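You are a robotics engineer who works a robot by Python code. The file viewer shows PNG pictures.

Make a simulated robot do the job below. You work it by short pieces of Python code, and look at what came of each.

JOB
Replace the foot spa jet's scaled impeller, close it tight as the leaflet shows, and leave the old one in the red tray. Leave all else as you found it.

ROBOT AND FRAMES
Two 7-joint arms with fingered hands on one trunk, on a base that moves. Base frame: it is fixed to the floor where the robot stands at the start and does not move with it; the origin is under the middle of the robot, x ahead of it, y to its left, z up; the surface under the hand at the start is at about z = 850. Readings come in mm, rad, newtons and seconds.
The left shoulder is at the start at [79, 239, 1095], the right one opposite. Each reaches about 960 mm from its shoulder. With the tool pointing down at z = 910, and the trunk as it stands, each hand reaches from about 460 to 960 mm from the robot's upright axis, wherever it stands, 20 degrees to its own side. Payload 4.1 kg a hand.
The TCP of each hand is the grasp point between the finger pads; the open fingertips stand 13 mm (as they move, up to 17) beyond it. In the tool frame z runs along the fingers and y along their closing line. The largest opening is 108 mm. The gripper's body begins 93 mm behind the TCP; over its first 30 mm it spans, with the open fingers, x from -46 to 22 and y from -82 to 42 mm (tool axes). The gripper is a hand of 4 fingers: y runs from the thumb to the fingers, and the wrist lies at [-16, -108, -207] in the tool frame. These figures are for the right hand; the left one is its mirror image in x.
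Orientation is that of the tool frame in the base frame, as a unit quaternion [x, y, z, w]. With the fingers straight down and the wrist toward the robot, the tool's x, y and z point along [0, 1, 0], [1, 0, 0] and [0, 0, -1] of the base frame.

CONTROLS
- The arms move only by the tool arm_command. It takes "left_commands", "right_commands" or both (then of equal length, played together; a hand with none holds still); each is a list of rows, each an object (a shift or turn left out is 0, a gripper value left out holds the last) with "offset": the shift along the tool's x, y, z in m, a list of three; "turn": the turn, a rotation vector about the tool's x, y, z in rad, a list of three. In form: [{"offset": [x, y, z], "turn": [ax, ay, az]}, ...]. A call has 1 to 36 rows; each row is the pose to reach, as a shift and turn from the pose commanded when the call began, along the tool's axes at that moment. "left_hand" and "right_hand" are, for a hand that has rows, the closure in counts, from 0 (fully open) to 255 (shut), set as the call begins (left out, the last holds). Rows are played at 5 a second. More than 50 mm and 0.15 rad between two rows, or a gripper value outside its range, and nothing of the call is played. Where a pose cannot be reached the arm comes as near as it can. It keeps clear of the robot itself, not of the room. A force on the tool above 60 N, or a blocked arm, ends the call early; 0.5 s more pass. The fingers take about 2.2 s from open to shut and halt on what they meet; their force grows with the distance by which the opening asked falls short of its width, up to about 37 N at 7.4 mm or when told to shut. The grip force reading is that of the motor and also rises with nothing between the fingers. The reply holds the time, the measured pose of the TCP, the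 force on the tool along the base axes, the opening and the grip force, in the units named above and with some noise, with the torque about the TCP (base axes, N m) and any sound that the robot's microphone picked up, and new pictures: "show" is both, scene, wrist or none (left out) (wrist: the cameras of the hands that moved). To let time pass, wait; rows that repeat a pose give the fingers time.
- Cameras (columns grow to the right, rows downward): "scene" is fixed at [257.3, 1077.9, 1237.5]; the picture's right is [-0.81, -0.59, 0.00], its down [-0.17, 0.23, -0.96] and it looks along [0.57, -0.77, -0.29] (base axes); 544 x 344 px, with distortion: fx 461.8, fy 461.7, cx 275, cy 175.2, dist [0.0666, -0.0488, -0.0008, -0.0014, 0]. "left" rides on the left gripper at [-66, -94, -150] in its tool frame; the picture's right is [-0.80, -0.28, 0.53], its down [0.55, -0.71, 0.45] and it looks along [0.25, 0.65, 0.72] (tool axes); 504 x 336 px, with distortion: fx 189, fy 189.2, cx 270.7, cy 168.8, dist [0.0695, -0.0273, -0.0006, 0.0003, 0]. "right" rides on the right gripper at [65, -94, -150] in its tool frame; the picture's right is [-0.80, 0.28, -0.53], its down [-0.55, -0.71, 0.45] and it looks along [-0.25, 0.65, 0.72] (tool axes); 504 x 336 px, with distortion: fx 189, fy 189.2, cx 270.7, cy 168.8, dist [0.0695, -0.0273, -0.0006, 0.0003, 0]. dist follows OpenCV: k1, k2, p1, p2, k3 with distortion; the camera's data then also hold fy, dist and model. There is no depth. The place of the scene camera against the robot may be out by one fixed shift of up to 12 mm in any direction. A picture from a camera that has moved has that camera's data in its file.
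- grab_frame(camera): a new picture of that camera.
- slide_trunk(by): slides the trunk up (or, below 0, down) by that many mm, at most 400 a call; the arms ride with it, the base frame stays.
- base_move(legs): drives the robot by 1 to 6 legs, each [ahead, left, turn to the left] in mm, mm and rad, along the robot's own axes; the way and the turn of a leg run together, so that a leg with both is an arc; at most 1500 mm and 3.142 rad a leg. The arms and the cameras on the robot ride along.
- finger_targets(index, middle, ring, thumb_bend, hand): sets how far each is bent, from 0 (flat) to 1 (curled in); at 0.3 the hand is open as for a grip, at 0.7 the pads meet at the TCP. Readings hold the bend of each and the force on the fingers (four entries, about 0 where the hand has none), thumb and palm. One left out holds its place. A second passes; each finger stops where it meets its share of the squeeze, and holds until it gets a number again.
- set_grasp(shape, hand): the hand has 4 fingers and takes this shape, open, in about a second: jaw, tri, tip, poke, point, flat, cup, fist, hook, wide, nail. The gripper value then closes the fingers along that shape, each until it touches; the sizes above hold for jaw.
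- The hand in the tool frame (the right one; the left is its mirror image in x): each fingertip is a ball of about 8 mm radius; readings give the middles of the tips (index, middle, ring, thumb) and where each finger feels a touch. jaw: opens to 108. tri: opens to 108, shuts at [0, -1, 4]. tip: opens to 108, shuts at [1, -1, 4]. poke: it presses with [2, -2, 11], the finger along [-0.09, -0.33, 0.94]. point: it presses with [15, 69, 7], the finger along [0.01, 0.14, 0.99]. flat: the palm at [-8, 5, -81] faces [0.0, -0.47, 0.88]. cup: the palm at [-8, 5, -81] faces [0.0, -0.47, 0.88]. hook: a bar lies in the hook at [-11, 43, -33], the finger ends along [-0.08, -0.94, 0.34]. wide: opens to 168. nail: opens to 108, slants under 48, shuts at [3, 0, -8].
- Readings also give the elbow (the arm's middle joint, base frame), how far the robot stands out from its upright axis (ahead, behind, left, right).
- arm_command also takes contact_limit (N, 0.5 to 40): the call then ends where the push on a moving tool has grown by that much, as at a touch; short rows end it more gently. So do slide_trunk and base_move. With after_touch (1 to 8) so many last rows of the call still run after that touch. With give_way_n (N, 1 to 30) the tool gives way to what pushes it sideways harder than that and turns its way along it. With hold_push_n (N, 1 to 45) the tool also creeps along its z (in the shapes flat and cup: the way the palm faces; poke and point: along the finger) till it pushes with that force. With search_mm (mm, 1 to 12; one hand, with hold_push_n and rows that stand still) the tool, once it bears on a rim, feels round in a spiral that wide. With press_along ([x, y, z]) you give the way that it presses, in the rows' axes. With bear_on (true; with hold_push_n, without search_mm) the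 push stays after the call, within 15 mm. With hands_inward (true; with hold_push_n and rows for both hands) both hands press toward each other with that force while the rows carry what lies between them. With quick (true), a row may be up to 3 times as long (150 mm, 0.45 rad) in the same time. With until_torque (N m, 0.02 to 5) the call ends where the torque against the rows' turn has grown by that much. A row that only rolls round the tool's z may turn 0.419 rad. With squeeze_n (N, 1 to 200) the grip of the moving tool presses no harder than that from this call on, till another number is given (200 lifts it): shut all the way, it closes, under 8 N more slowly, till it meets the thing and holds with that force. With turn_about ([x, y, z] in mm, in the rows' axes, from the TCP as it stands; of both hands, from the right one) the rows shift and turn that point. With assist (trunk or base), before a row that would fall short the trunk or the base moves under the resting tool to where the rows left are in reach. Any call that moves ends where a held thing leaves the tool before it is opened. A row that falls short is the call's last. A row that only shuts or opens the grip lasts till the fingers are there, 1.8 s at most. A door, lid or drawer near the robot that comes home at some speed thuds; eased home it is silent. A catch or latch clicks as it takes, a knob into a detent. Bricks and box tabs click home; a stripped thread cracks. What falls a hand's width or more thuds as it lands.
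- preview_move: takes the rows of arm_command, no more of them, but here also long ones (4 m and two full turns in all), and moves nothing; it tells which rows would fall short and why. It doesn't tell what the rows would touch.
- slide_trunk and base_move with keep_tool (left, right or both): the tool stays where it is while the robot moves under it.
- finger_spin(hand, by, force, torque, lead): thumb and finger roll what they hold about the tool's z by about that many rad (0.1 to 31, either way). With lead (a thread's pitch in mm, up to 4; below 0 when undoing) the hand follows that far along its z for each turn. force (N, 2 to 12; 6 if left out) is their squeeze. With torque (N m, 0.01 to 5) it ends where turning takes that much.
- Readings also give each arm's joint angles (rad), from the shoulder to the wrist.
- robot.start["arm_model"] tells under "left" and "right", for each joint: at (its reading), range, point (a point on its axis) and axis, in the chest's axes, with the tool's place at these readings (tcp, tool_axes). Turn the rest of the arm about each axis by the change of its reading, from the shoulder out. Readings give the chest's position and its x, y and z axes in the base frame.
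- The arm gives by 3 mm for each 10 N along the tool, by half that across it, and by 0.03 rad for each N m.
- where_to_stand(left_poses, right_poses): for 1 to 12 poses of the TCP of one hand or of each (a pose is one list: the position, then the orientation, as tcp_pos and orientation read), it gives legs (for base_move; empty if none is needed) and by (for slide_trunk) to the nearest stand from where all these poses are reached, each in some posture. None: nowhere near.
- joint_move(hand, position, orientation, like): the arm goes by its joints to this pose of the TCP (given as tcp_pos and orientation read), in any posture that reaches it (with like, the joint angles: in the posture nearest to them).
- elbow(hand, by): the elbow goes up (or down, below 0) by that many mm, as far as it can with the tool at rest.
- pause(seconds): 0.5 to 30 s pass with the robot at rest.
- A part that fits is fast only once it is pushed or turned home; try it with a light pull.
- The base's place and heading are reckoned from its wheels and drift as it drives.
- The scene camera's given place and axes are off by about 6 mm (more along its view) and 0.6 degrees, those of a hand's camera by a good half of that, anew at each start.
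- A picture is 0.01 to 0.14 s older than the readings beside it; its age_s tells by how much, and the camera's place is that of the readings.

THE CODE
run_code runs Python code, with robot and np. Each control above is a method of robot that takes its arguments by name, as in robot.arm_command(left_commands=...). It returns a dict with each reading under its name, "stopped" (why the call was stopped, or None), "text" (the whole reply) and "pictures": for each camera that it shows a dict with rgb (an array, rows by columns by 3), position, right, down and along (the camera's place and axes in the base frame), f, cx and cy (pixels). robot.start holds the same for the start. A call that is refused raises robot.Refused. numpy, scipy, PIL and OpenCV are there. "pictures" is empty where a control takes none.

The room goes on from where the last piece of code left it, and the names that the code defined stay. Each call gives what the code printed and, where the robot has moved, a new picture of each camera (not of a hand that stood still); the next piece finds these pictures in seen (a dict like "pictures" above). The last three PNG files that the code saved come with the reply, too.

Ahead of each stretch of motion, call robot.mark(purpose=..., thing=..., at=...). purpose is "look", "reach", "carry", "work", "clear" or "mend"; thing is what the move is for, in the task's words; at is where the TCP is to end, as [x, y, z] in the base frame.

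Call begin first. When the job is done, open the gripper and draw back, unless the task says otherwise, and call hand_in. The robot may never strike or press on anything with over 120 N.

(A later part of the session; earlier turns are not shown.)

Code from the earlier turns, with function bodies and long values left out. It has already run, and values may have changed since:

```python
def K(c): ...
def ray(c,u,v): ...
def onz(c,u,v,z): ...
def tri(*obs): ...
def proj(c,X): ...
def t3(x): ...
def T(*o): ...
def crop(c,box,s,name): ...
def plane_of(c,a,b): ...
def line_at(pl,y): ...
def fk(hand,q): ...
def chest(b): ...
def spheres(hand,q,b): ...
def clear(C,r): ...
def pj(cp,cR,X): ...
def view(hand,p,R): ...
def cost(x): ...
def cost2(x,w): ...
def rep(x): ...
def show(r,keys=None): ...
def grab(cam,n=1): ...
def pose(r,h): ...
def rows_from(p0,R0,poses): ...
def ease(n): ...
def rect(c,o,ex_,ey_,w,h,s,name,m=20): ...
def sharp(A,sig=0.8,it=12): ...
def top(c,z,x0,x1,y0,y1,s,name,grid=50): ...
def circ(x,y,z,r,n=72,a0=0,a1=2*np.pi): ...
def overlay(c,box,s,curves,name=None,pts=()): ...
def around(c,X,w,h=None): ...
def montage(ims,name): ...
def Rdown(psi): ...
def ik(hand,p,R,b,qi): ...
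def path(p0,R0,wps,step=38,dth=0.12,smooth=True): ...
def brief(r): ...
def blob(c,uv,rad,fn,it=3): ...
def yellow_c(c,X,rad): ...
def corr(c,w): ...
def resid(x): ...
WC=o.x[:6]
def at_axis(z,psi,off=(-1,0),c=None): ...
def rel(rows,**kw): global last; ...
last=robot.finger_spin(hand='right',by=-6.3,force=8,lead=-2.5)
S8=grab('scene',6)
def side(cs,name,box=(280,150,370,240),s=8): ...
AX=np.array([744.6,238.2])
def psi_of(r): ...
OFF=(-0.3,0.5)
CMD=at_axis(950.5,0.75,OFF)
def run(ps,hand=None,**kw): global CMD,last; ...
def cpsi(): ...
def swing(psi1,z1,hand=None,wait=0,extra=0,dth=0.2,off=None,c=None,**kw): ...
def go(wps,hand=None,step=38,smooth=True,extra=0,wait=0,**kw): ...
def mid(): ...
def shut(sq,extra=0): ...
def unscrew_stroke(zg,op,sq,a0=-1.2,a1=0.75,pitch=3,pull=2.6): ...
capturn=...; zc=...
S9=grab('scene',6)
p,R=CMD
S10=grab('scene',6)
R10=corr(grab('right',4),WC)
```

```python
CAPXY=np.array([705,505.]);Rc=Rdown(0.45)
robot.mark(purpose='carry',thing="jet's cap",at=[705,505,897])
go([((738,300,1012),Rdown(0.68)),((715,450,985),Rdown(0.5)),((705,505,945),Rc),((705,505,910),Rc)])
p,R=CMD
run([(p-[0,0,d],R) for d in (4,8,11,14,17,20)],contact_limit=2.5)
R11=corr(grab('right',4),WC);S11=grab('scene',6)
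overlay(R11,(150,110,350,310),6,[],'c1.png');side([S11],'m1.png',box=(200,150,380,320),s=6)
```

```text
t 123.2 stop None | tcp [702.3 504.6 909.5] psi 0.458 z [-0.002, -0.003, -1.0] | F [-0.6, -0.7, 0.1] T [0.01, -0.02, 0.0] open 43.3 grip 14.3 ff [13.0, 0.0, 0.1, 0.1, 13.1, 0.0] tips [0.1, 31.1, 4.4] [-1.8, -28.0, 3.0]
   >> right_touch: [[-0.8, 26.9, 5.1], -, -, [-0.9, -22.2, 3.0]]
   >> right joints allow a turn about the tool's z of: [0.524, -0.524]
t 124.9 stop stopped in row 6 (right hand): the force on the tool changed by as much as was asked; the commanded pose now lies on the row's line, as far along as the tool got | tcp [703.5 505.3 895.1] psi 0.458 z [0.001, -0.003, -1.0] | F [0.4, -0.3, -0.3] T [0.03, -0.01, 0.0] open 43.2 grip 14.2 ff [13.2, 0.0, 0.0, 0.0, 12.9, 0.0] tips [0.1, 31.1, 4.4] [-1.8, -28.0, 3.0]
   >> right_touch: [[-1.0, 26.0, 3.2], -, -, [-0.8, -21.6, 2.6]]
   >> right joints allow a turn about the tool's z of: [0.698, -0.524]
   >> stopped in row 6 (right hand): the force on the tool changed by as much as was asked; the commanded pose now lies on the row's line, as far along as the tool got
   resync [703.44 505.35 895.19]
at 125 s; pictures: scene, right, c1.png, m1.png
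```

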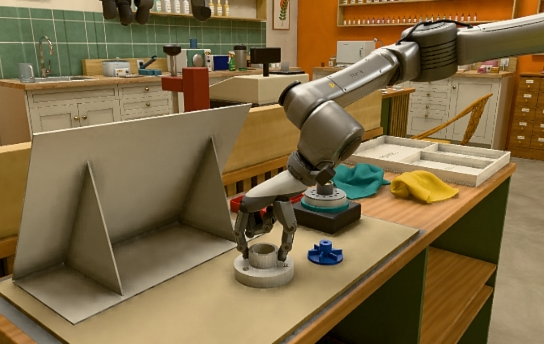

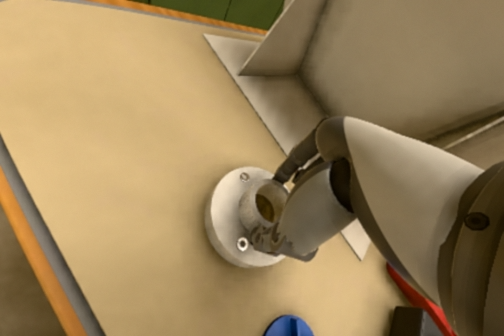

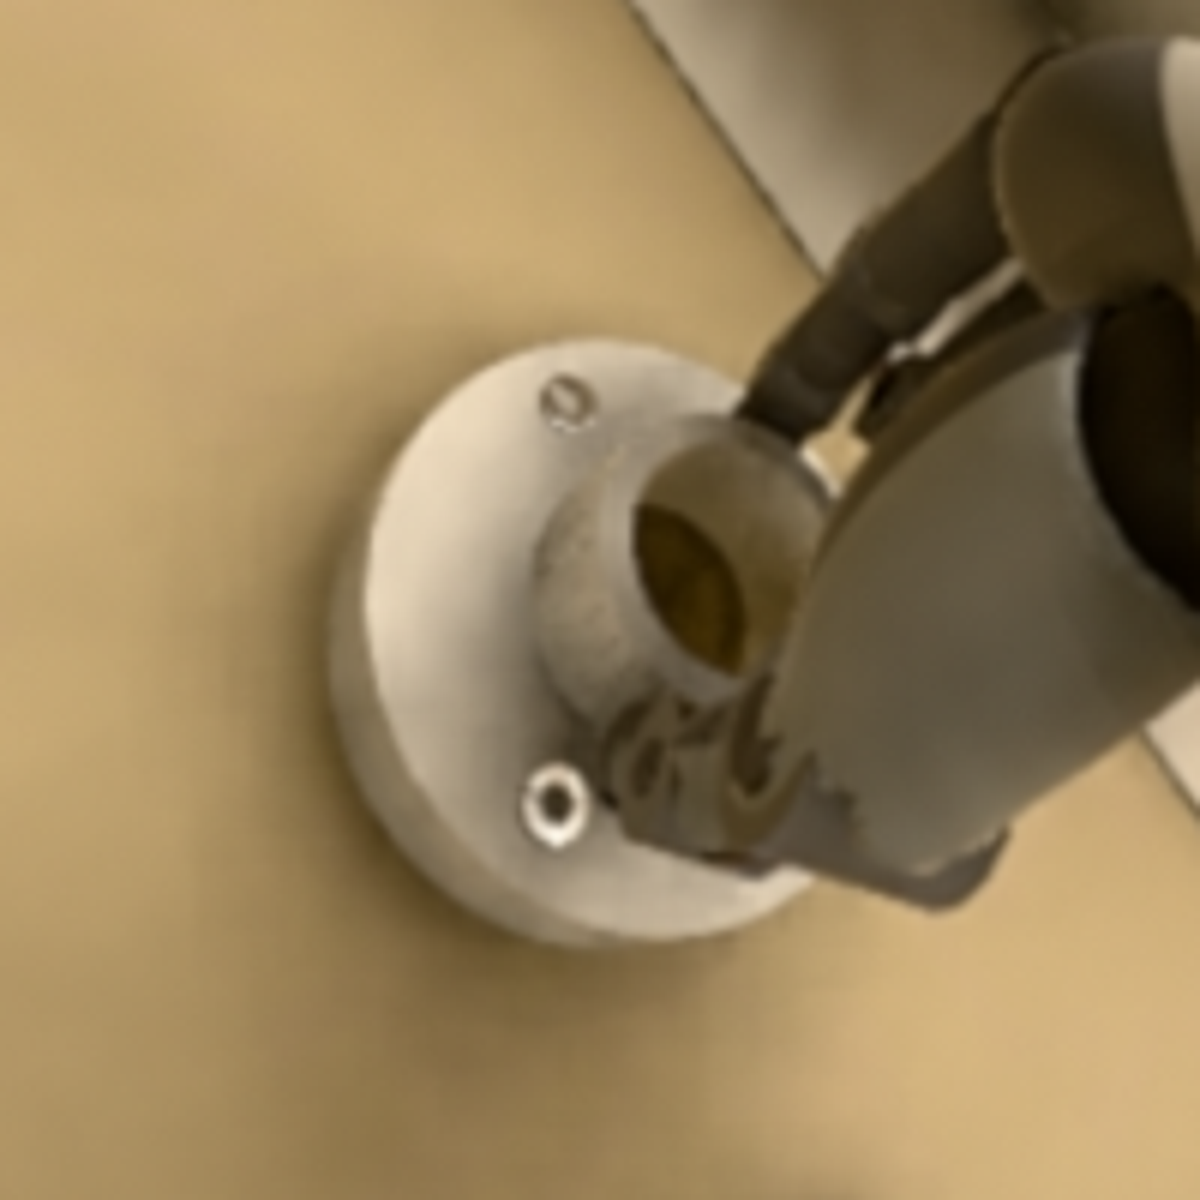

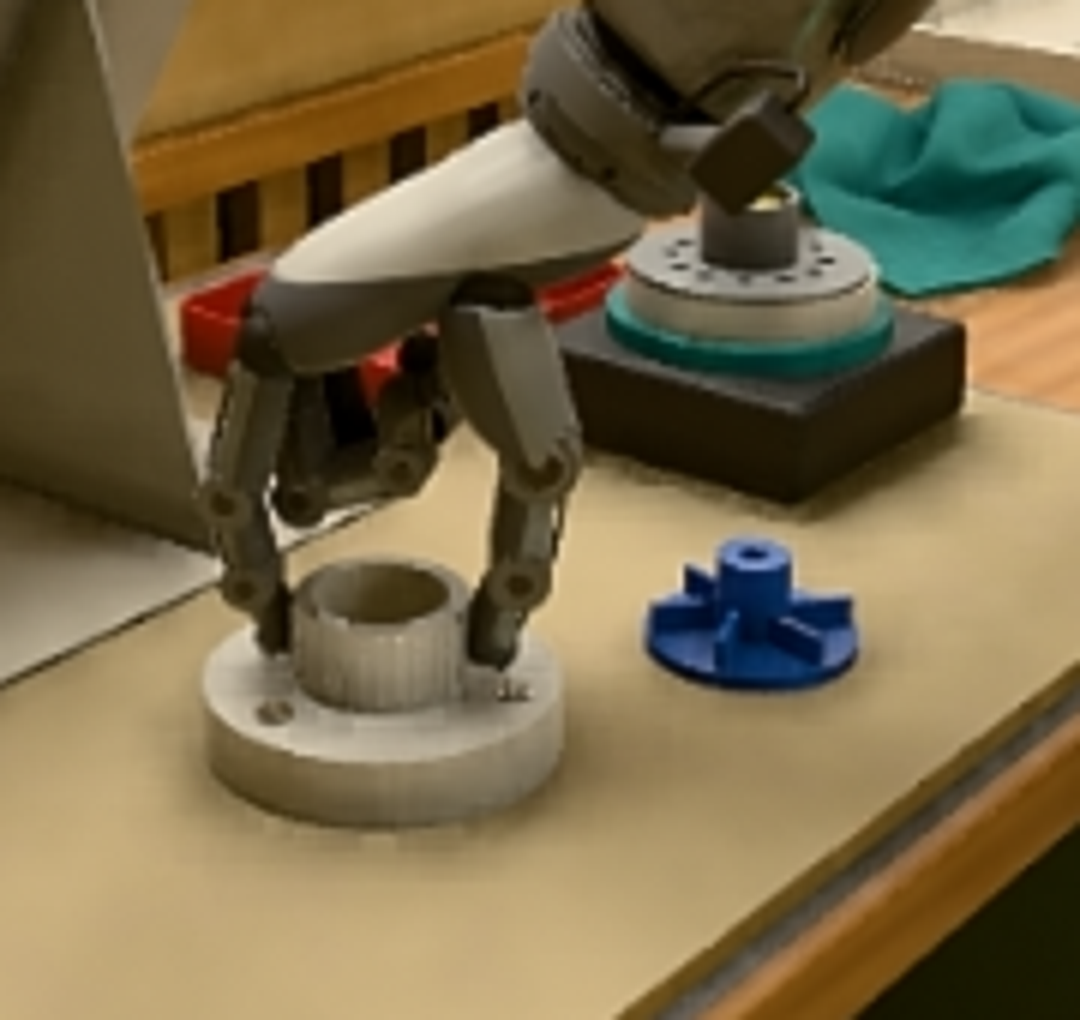

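```python
capPlace=pose(last,'right');capMid=mid()
robot.mark(purpose='clear',thing="jet's cap",at=[704,505,940])
run([CMD],105)
robot.mark(purpose='reach',thing="jet's strainer",at=[744,238,943])
p,R=CMD
go([(p+[0,0,45],R),((715,440,985),Rdown(0.38)),((738,280,1000),Rdown(0.15)),at_axis(978,0.1,OFF)],extra=1)
R12=corr(grab('right',6),WC);S12=grab('scene',6)
cv=[circ(*AX,950,17.5),circ(*AX,924,44),circ(*AX,946,13),circ(*AX,901,52)]
overlay(R12,(170,130,330,310),7,cv,'c1.png');side([S12],'m1.png',box=(200,150,380,320),s=6)
```

```text
t 126.3 stop None | tcp [703.4 505.2 895.3] psi 0.458 z [0.001, -0.003, -1.0] | F [0.1, 0.2, 0.0] T [-0.01, 0.02, -0.02] open 65.2 grip 0.0 ff [0.0, 0.0, 0.1, 0.0, 0.0, 0.0] tips [0.4, 40.0, 3.6] [-4.3, -40.4, 2.7]
   >> right joints allow a turn about the tool's z of: [0.698, -0.524]
   meanF [-0.13, 0.19, -0.34]
t 129.3 stop None | tcp [743.7 238.3 977.6] psi 0.100 z [-0.006, 0.003, -1.0] | F [-0.5, -0.6, 0.9] T [0.01, 0.01, -0.05] open 65.4 grip 0.1 ff [0.1, 0.1, 0.0, 0.0, 0.1, 0.1] tips [0.2, 39.4, 4.2] [-4.3, -40.4, 2.7]
   >> right joints allow a turn about the tool's z of: [5.236, -0.873]
at 129 s; pictures: scene, right, c1.png, m1.png
```

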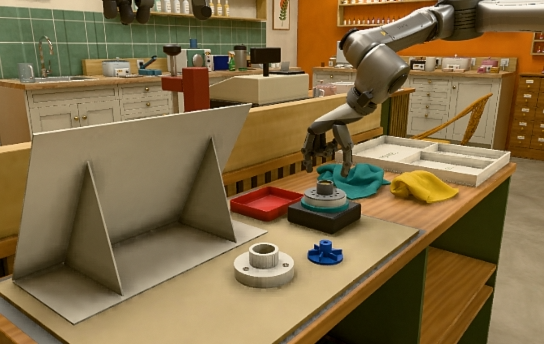

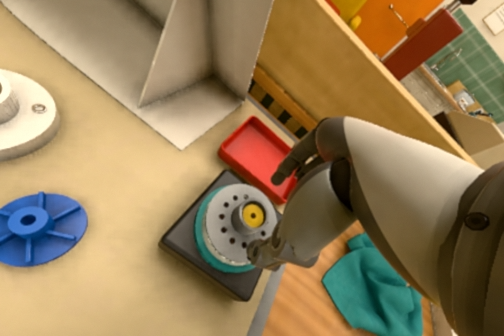

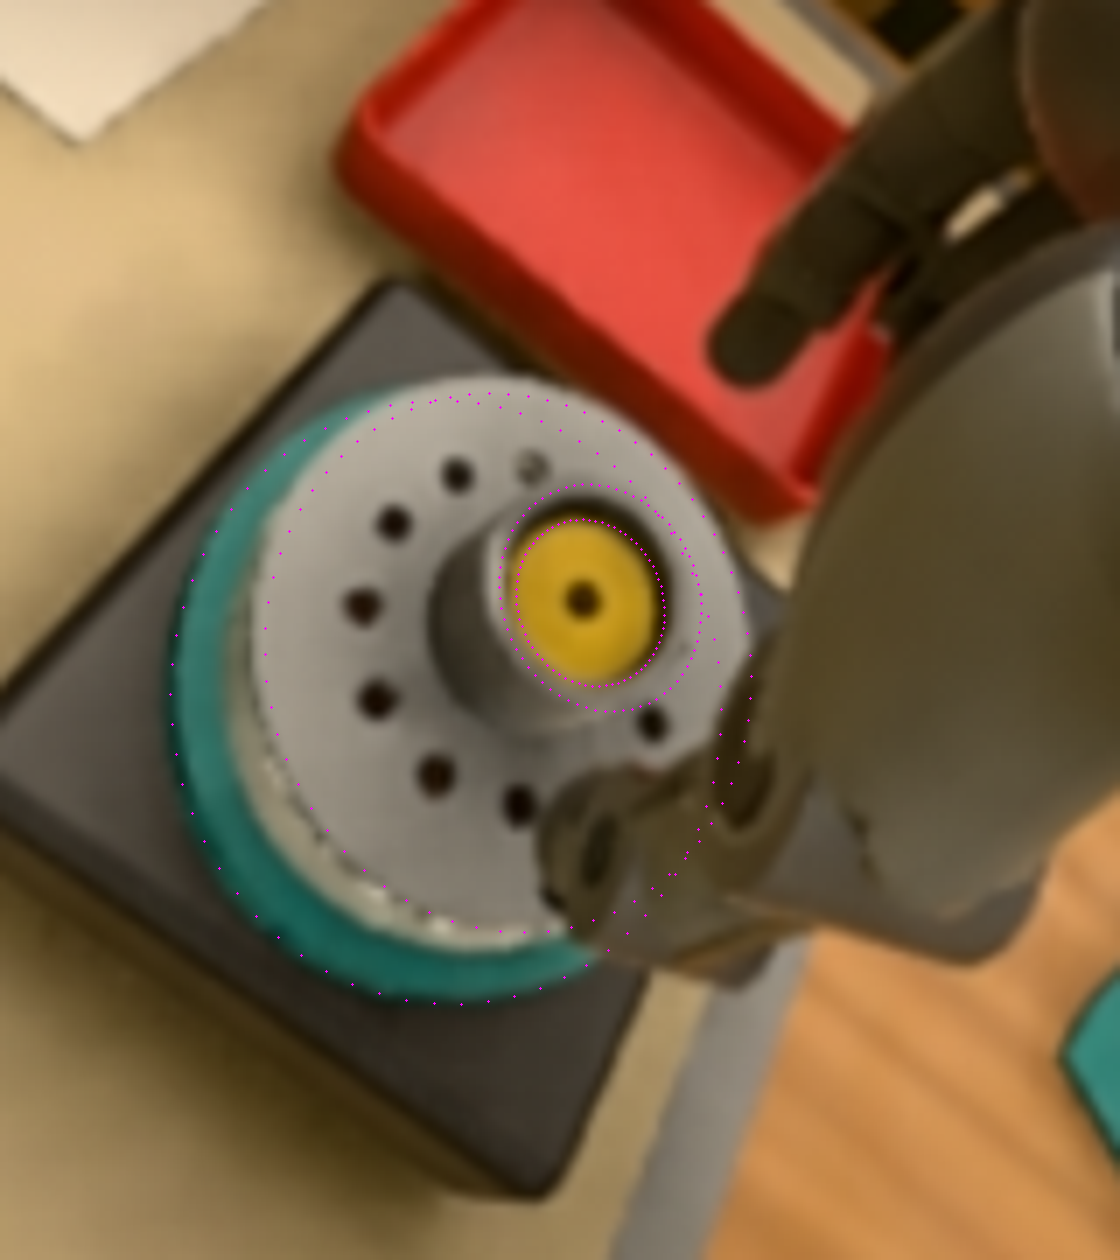

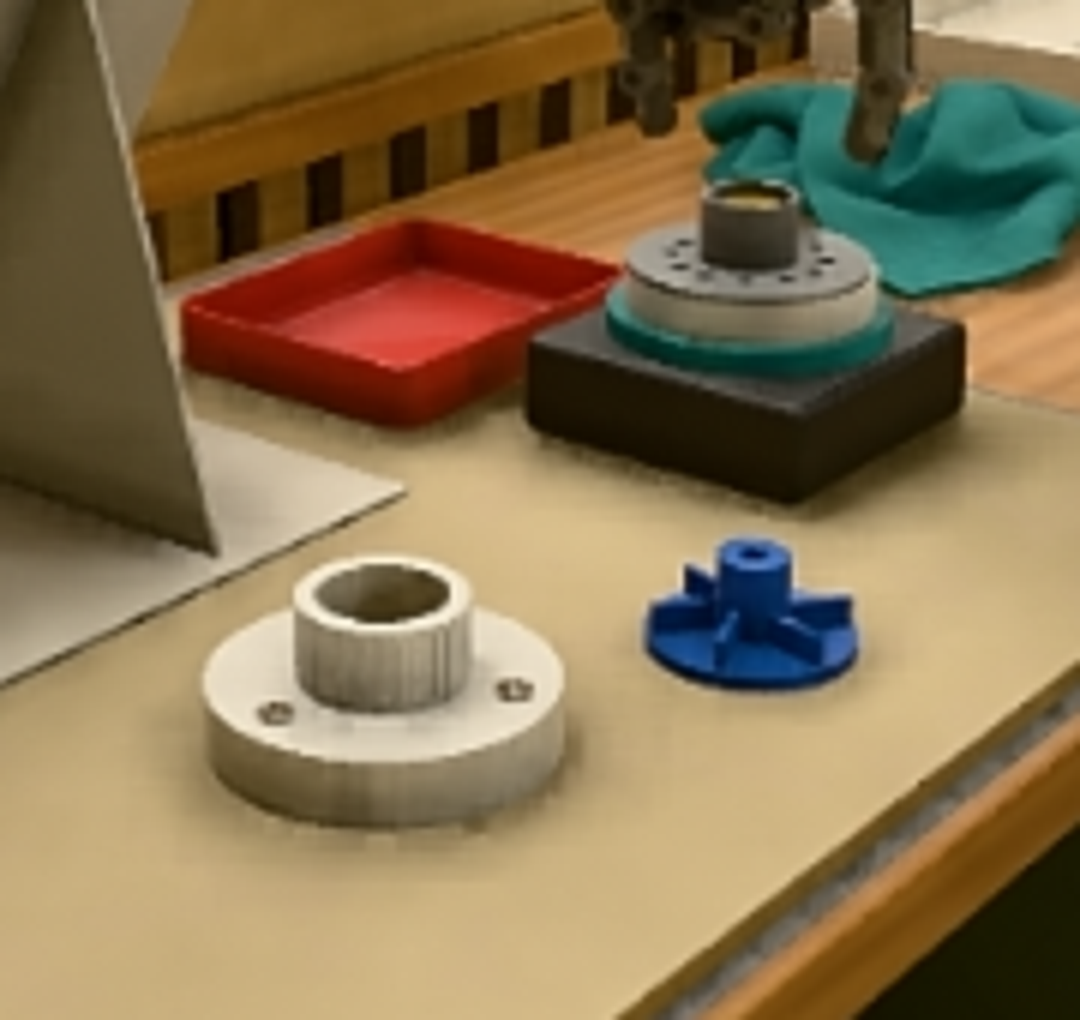

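```python
robot.mark(purpose='reach',thing="jet's strainer",at=[744,238,942])
go([at_axis(942,0.1,OFF)],hand=140,step=14,extra=1)
R13=corr(grab('right',4),WC)
shut(10);strGrip=pose(last,'right');strMid=mid();R14=corr(grab('right',4),WC)
robot.mark(purpose='carry',thing="jet's strainer",at=[622,235,880])
p,R=CMD
run([(p+[0,0,d],R) for d in (3,7,12,17,22,27,32,37,42)],contact_limit=5)
R15=corr(grab('right',6),WC);S15=grab('scene',6)
montage([overlay(c,(190,130,320,290),6,[]) for c in (R14,R15)],'c1.png');side([S12,S15],'m1.png',box=(280,130,370,240))
```

```text
t 130.7 stop None | tcp [742.9 236.8 942.2] psi 0.102 z [-0.006, -0.0, -1.0] | F [-0.5, -0.4, 0.2] T [-0.02, 0.02, 0.0] open 45.6 grip 0.1 ff [0.0, 0.0, 0.0, 0.0, 0.1, 0.1] tips [-0.1, 29.1, 3.7] [-3.1, -31.0, 3.1]
   >> right joints allow a turn about the tool's z of: [5.236, -0.698]
t 132.4 stop None | tcp [743.2 236.7 942.2] psi 0.100 z [-0.006, -0.0, -1.0] | F [0.7, -0.7, -0.5] T [-0.05, -0.02, 0.0] open 32.6 grip 9.8 ff [9.2, 0.0, 0.0, 0.0, 8.4, 0.1] tips [-0.3, 23.0, 3.4] [-1.2, -22.5, 2.8]
   >> right_touch: [[-0.5, 18.3, 3.6], -, -, [-1.2, -16.8, 3.2]]
   >> right joints allow a turn about the tool's z of: [5.236, -0.698]
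   meanF [0.47, -0.13, -0.12]
   pinch mid tool, world [-0.75  0.25  3.1 ] [743.51 235.98 939.1 ]
t 134.6 stop None | tcp [743.  238.8 984.5] psi 0.102 z [-0.006, -0.0, -1.0] | F [0.1, 0.0, -0.5] T [0.01, 0.0, 0.01] open 32.6 grip 9.8 ff [8.9, 0.1, 0.0, 0.0, 8.9, 0.0] tips [-0.3, 23.0, 3.4] [-1.2, -22.5, 2.8]
   >> right_touch: [[0.2, 17.5, 4.4], -, -, [-1.2, -16.4, 3.3]]
   >> right joints allow a turn about the tool's z of: [5.236, -0.873]
at 135 s; pictures: scene, right, c1.png, m1.png
```

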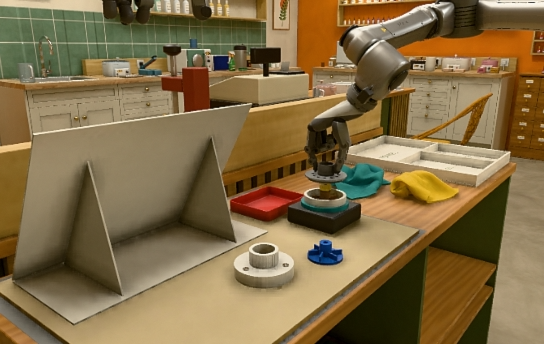

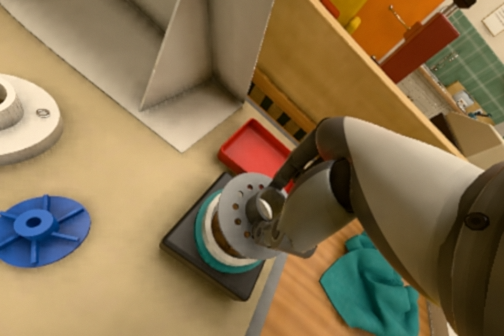

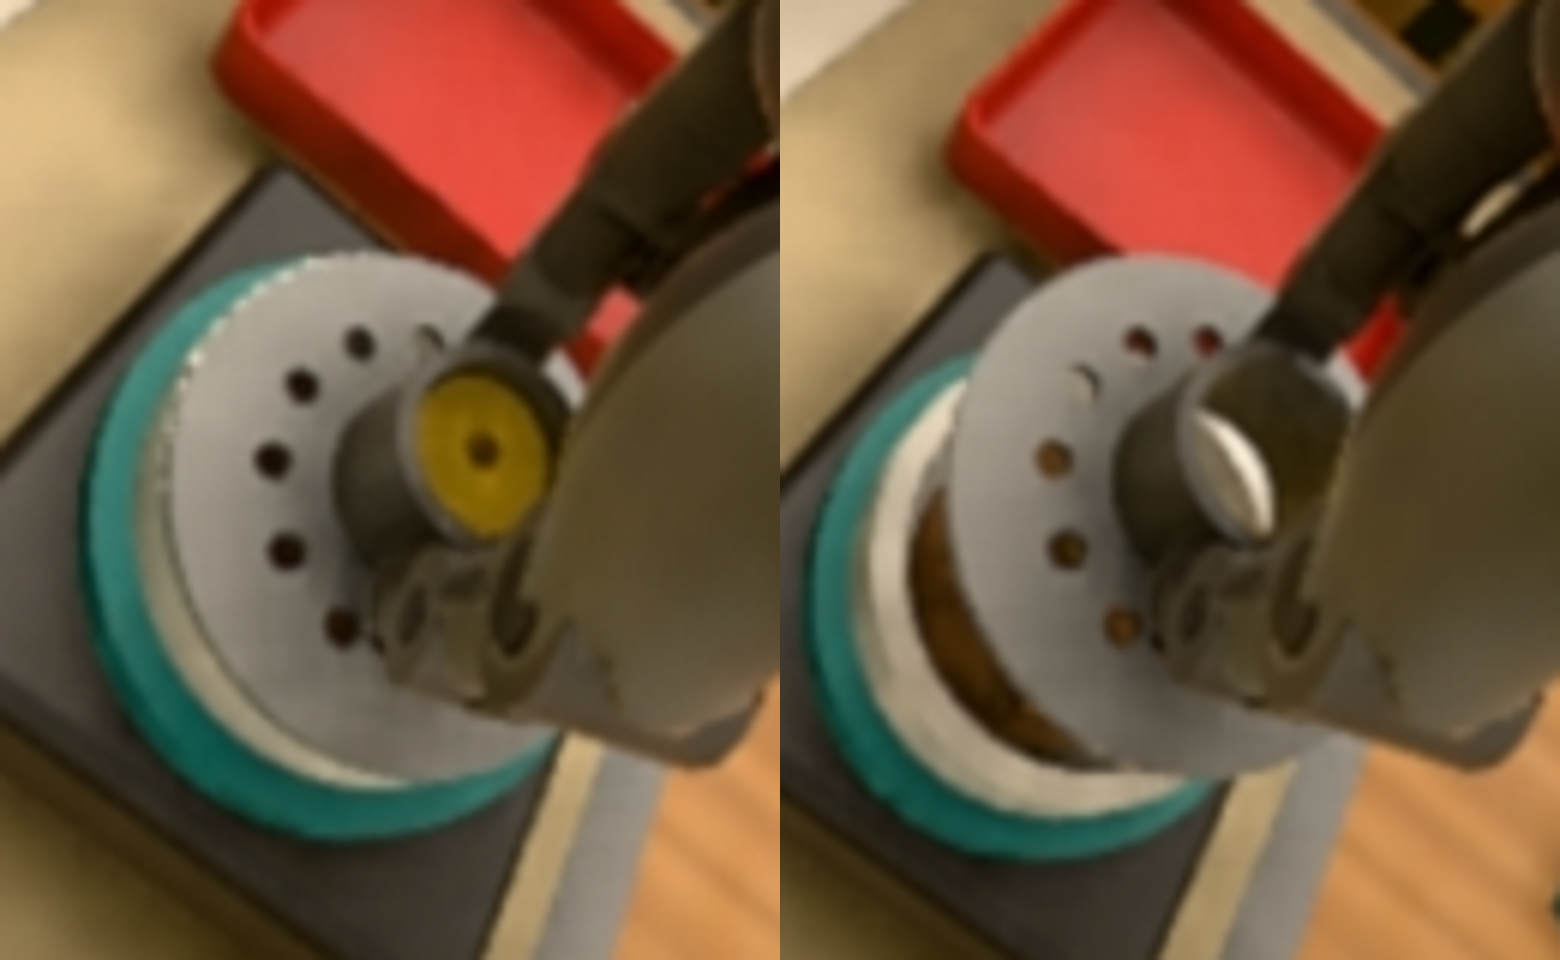

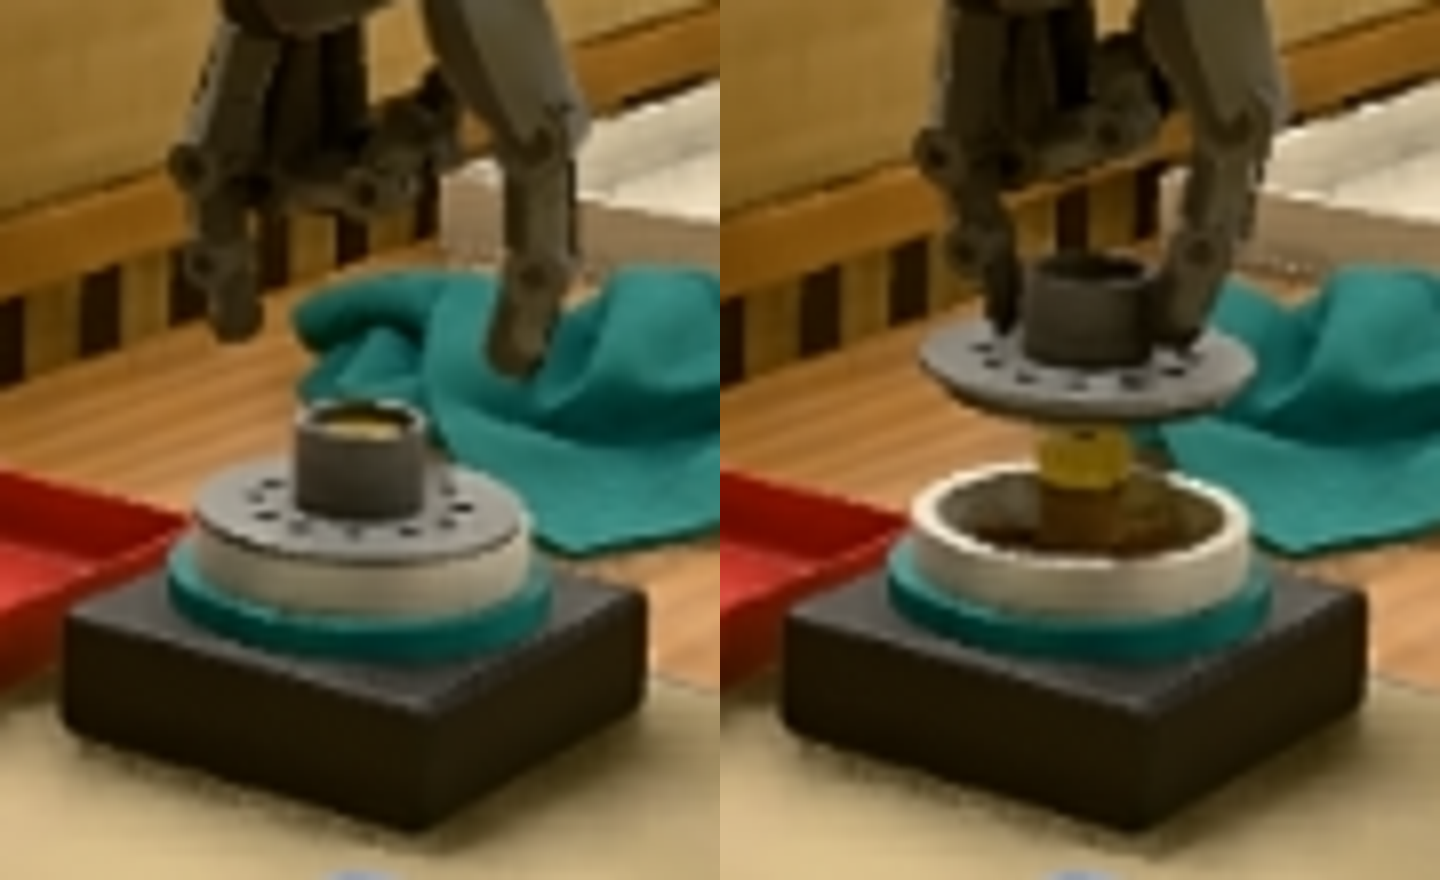

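```python
Rs=Rdown(0.1)
robot.mark(purpose='carry',thing="jet's strainer",at=[625,240,883])
go([((665,240,985),Rs),((632,240,962),Rs),((625,240,930),Rs),((625,240,895),Rs)])
p,R=CMD
run([(p-[0,0,d],R) for d in (4,7,10,13,16,19,22)],contact_limit=2.5)
R16=corr(grab('right',4),WC);S16=grab('scene',6)
overlay(R16,(150,80,350,310),5,[],'c1.png');side([S16],'m1.png',box=(270,150,420,290),s=7)
```

```text
t 136.6 stop stopped in row 7 (right hand): the held thing left the tool; the commanded pose is now the measured one | tcp [621.4 239.9 910.8] psi 0.102 z [-0.004, 0.001, -1.0] | F [-0.3, -0.9, -0.6] T [-0.02, -0.02, -0.01] open 14.9 grip 0.0 ff [0.0, 0.0, 0.1, 0.1, 0.1, 0.0] tips [0.1, 16.4, 4.2] [1.0, -15.1, 3.1]
   >> right joints allow a turn about the tool's z of: [5.585, -2.618]
   >> stopped in row 7 (right hand): the held thing left the tool; the commanded pose is now the measured one
   resync [621.44 240.03 910.98]
t 138.8 stop stopped in row 7 (right hand): the force on the tool changed by as much as was asked; the commanded pose now lies on the row's line, as far along as the tool got | tcp [622.  240.3 893.5] psi 0.102 z [-0.006, -0.0, -1.0] | F [1.0, -0.7, 1.8] T [0.0, 0.03, 0.02] open 0.0 grip 7.2 ff [0.0, 0.0, 0.1, 0.0, 0.0, 0.1] tips [2.2, 5.4, 4.7] [1.9, -6.1, 4.0]
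   >> right joints allow a turn about the tool's z of: [5.585, -2.793]
   >> stopped in row 7 (right hand): the force on the tool changed by as much as was asked; the commanded pose now lies on the row's line, as far along as the tool got
   resync [621.85 240.41 892.96]
at 139 s; pictures: scene, right, c1.png, m1.png
```

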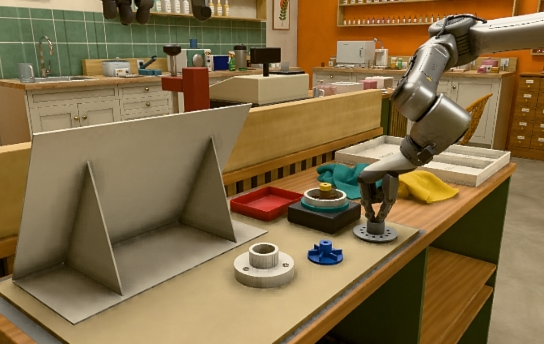

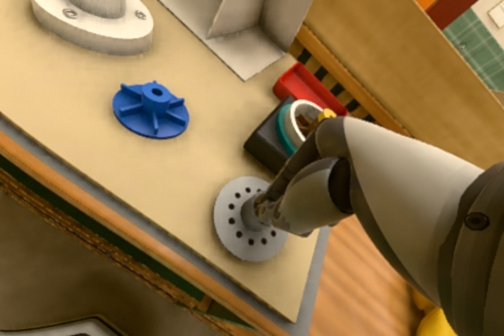

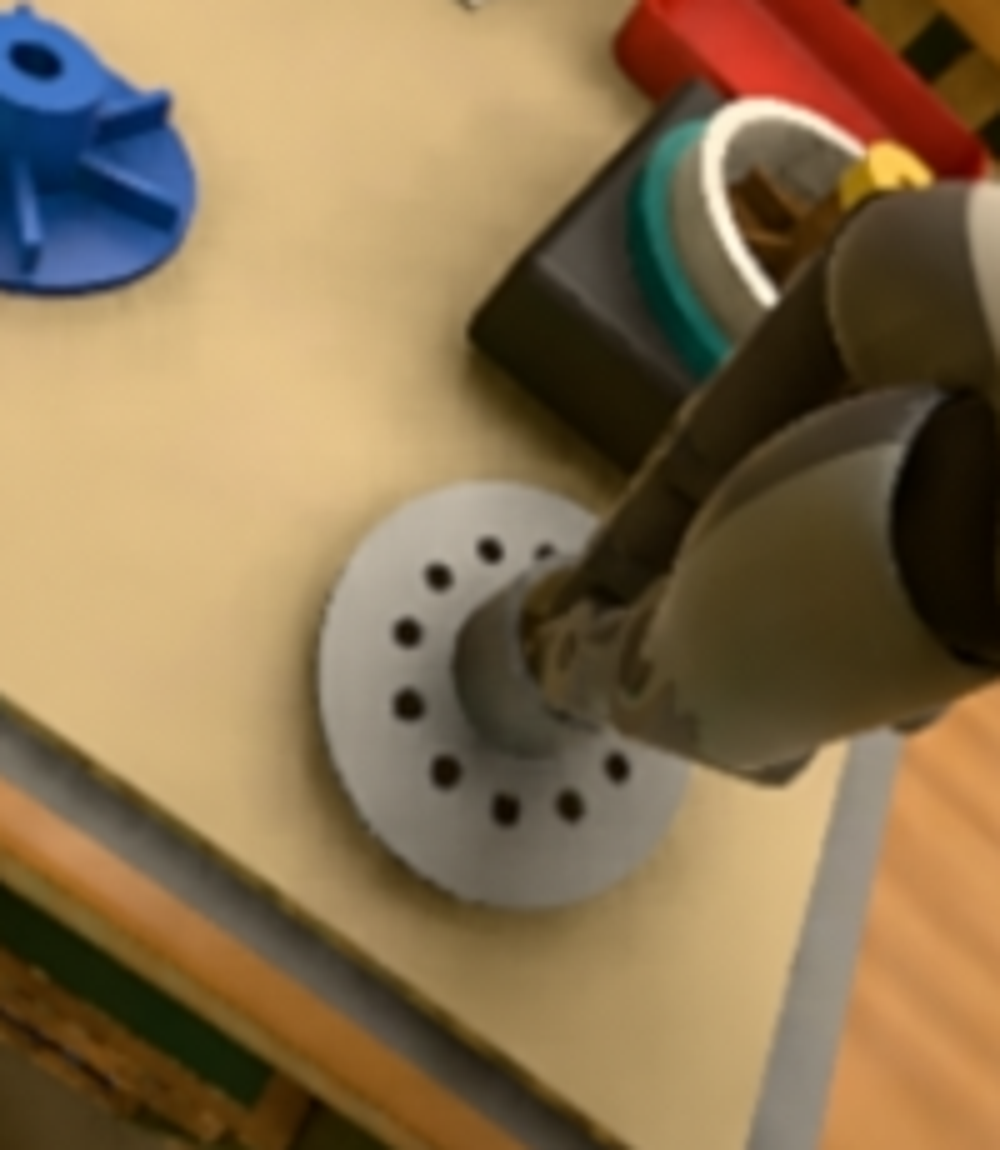

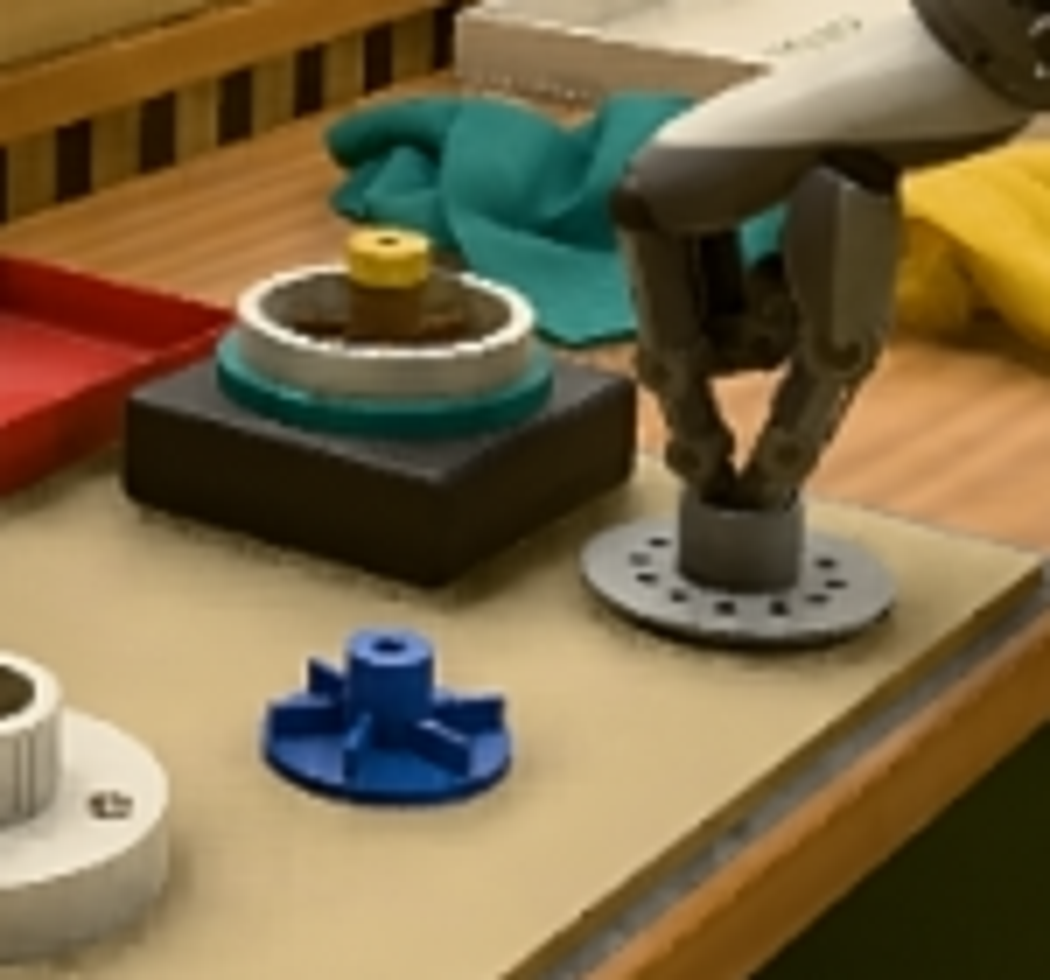

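```python
robot.mark(purpose='mend',thing="jet's strainer",at=[622,240,930])
p,R=CMD
run([(p+[0,0,d],R) for d in (6,16,32)])
R17=corr(grab('right',6),WC)
robot.mark(purpose='reach',thing="impeller's nut",at=[744,238,944])
if not last['stopped']:
    go([((640,240,965),Rdown(0.0)),((700,239,985),Rdown(-0.3)),at_axis(972,-0.6,OFF)],hand=155,extra=1)
R18=corr(grab('right',6),WC);S18=grab('scene',6)
cv=[circ(*AX,946,13),circ(*AX,921,45),circ(*AX,921,39),circ(*AX,901,52)]
overlay(R18,(170,130,330,310),7,cv,'c1.png');side([S18],'m1.png',box=(270,130,420,290),s=7)
overlay(R17,(170,130,330,310),7,[circ(623,240,891,18),circ(623,240,866,45)],'c2.png');
```

```text
t 139.9 stop None | tcp [622.3 241.  925.8] psi 0.100 z [-0.004, 0.001, -1.0] | F [0.0, -0.2, 0.5] T [0.0, 0.01, 0.0] open 0.0 grip 9.9 ff [0.0, 0.0, 0.1, 0.1, 0.0, 0.1] tips [2.7, 4.8, 4.7] [1.9, -6.1, 4.0]
   >> right joints allow a turn about the tool's z of: [5.061, -1.047]
t 142.2 stop None | tcp [743.7 240.4 970.7] psi -0.601 z [-0.002, 0.004, -1.0] | F [-0.6, -0.5, -0.6] T [0.01, 0.02, -0.01] open 38.4 grip 0.2 ff [0.0, 0.1, 0.0, 0.0, 0.0, 0.0] tips [0.8, 28.7, 4.9] [-1.8, -29.6, 3.3]
   >> right joints allow a turn about the tool's z of: [4.538, -1.571]
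at 142 s; pictures: scene, right, c1.png, m1.png, c2.png
```

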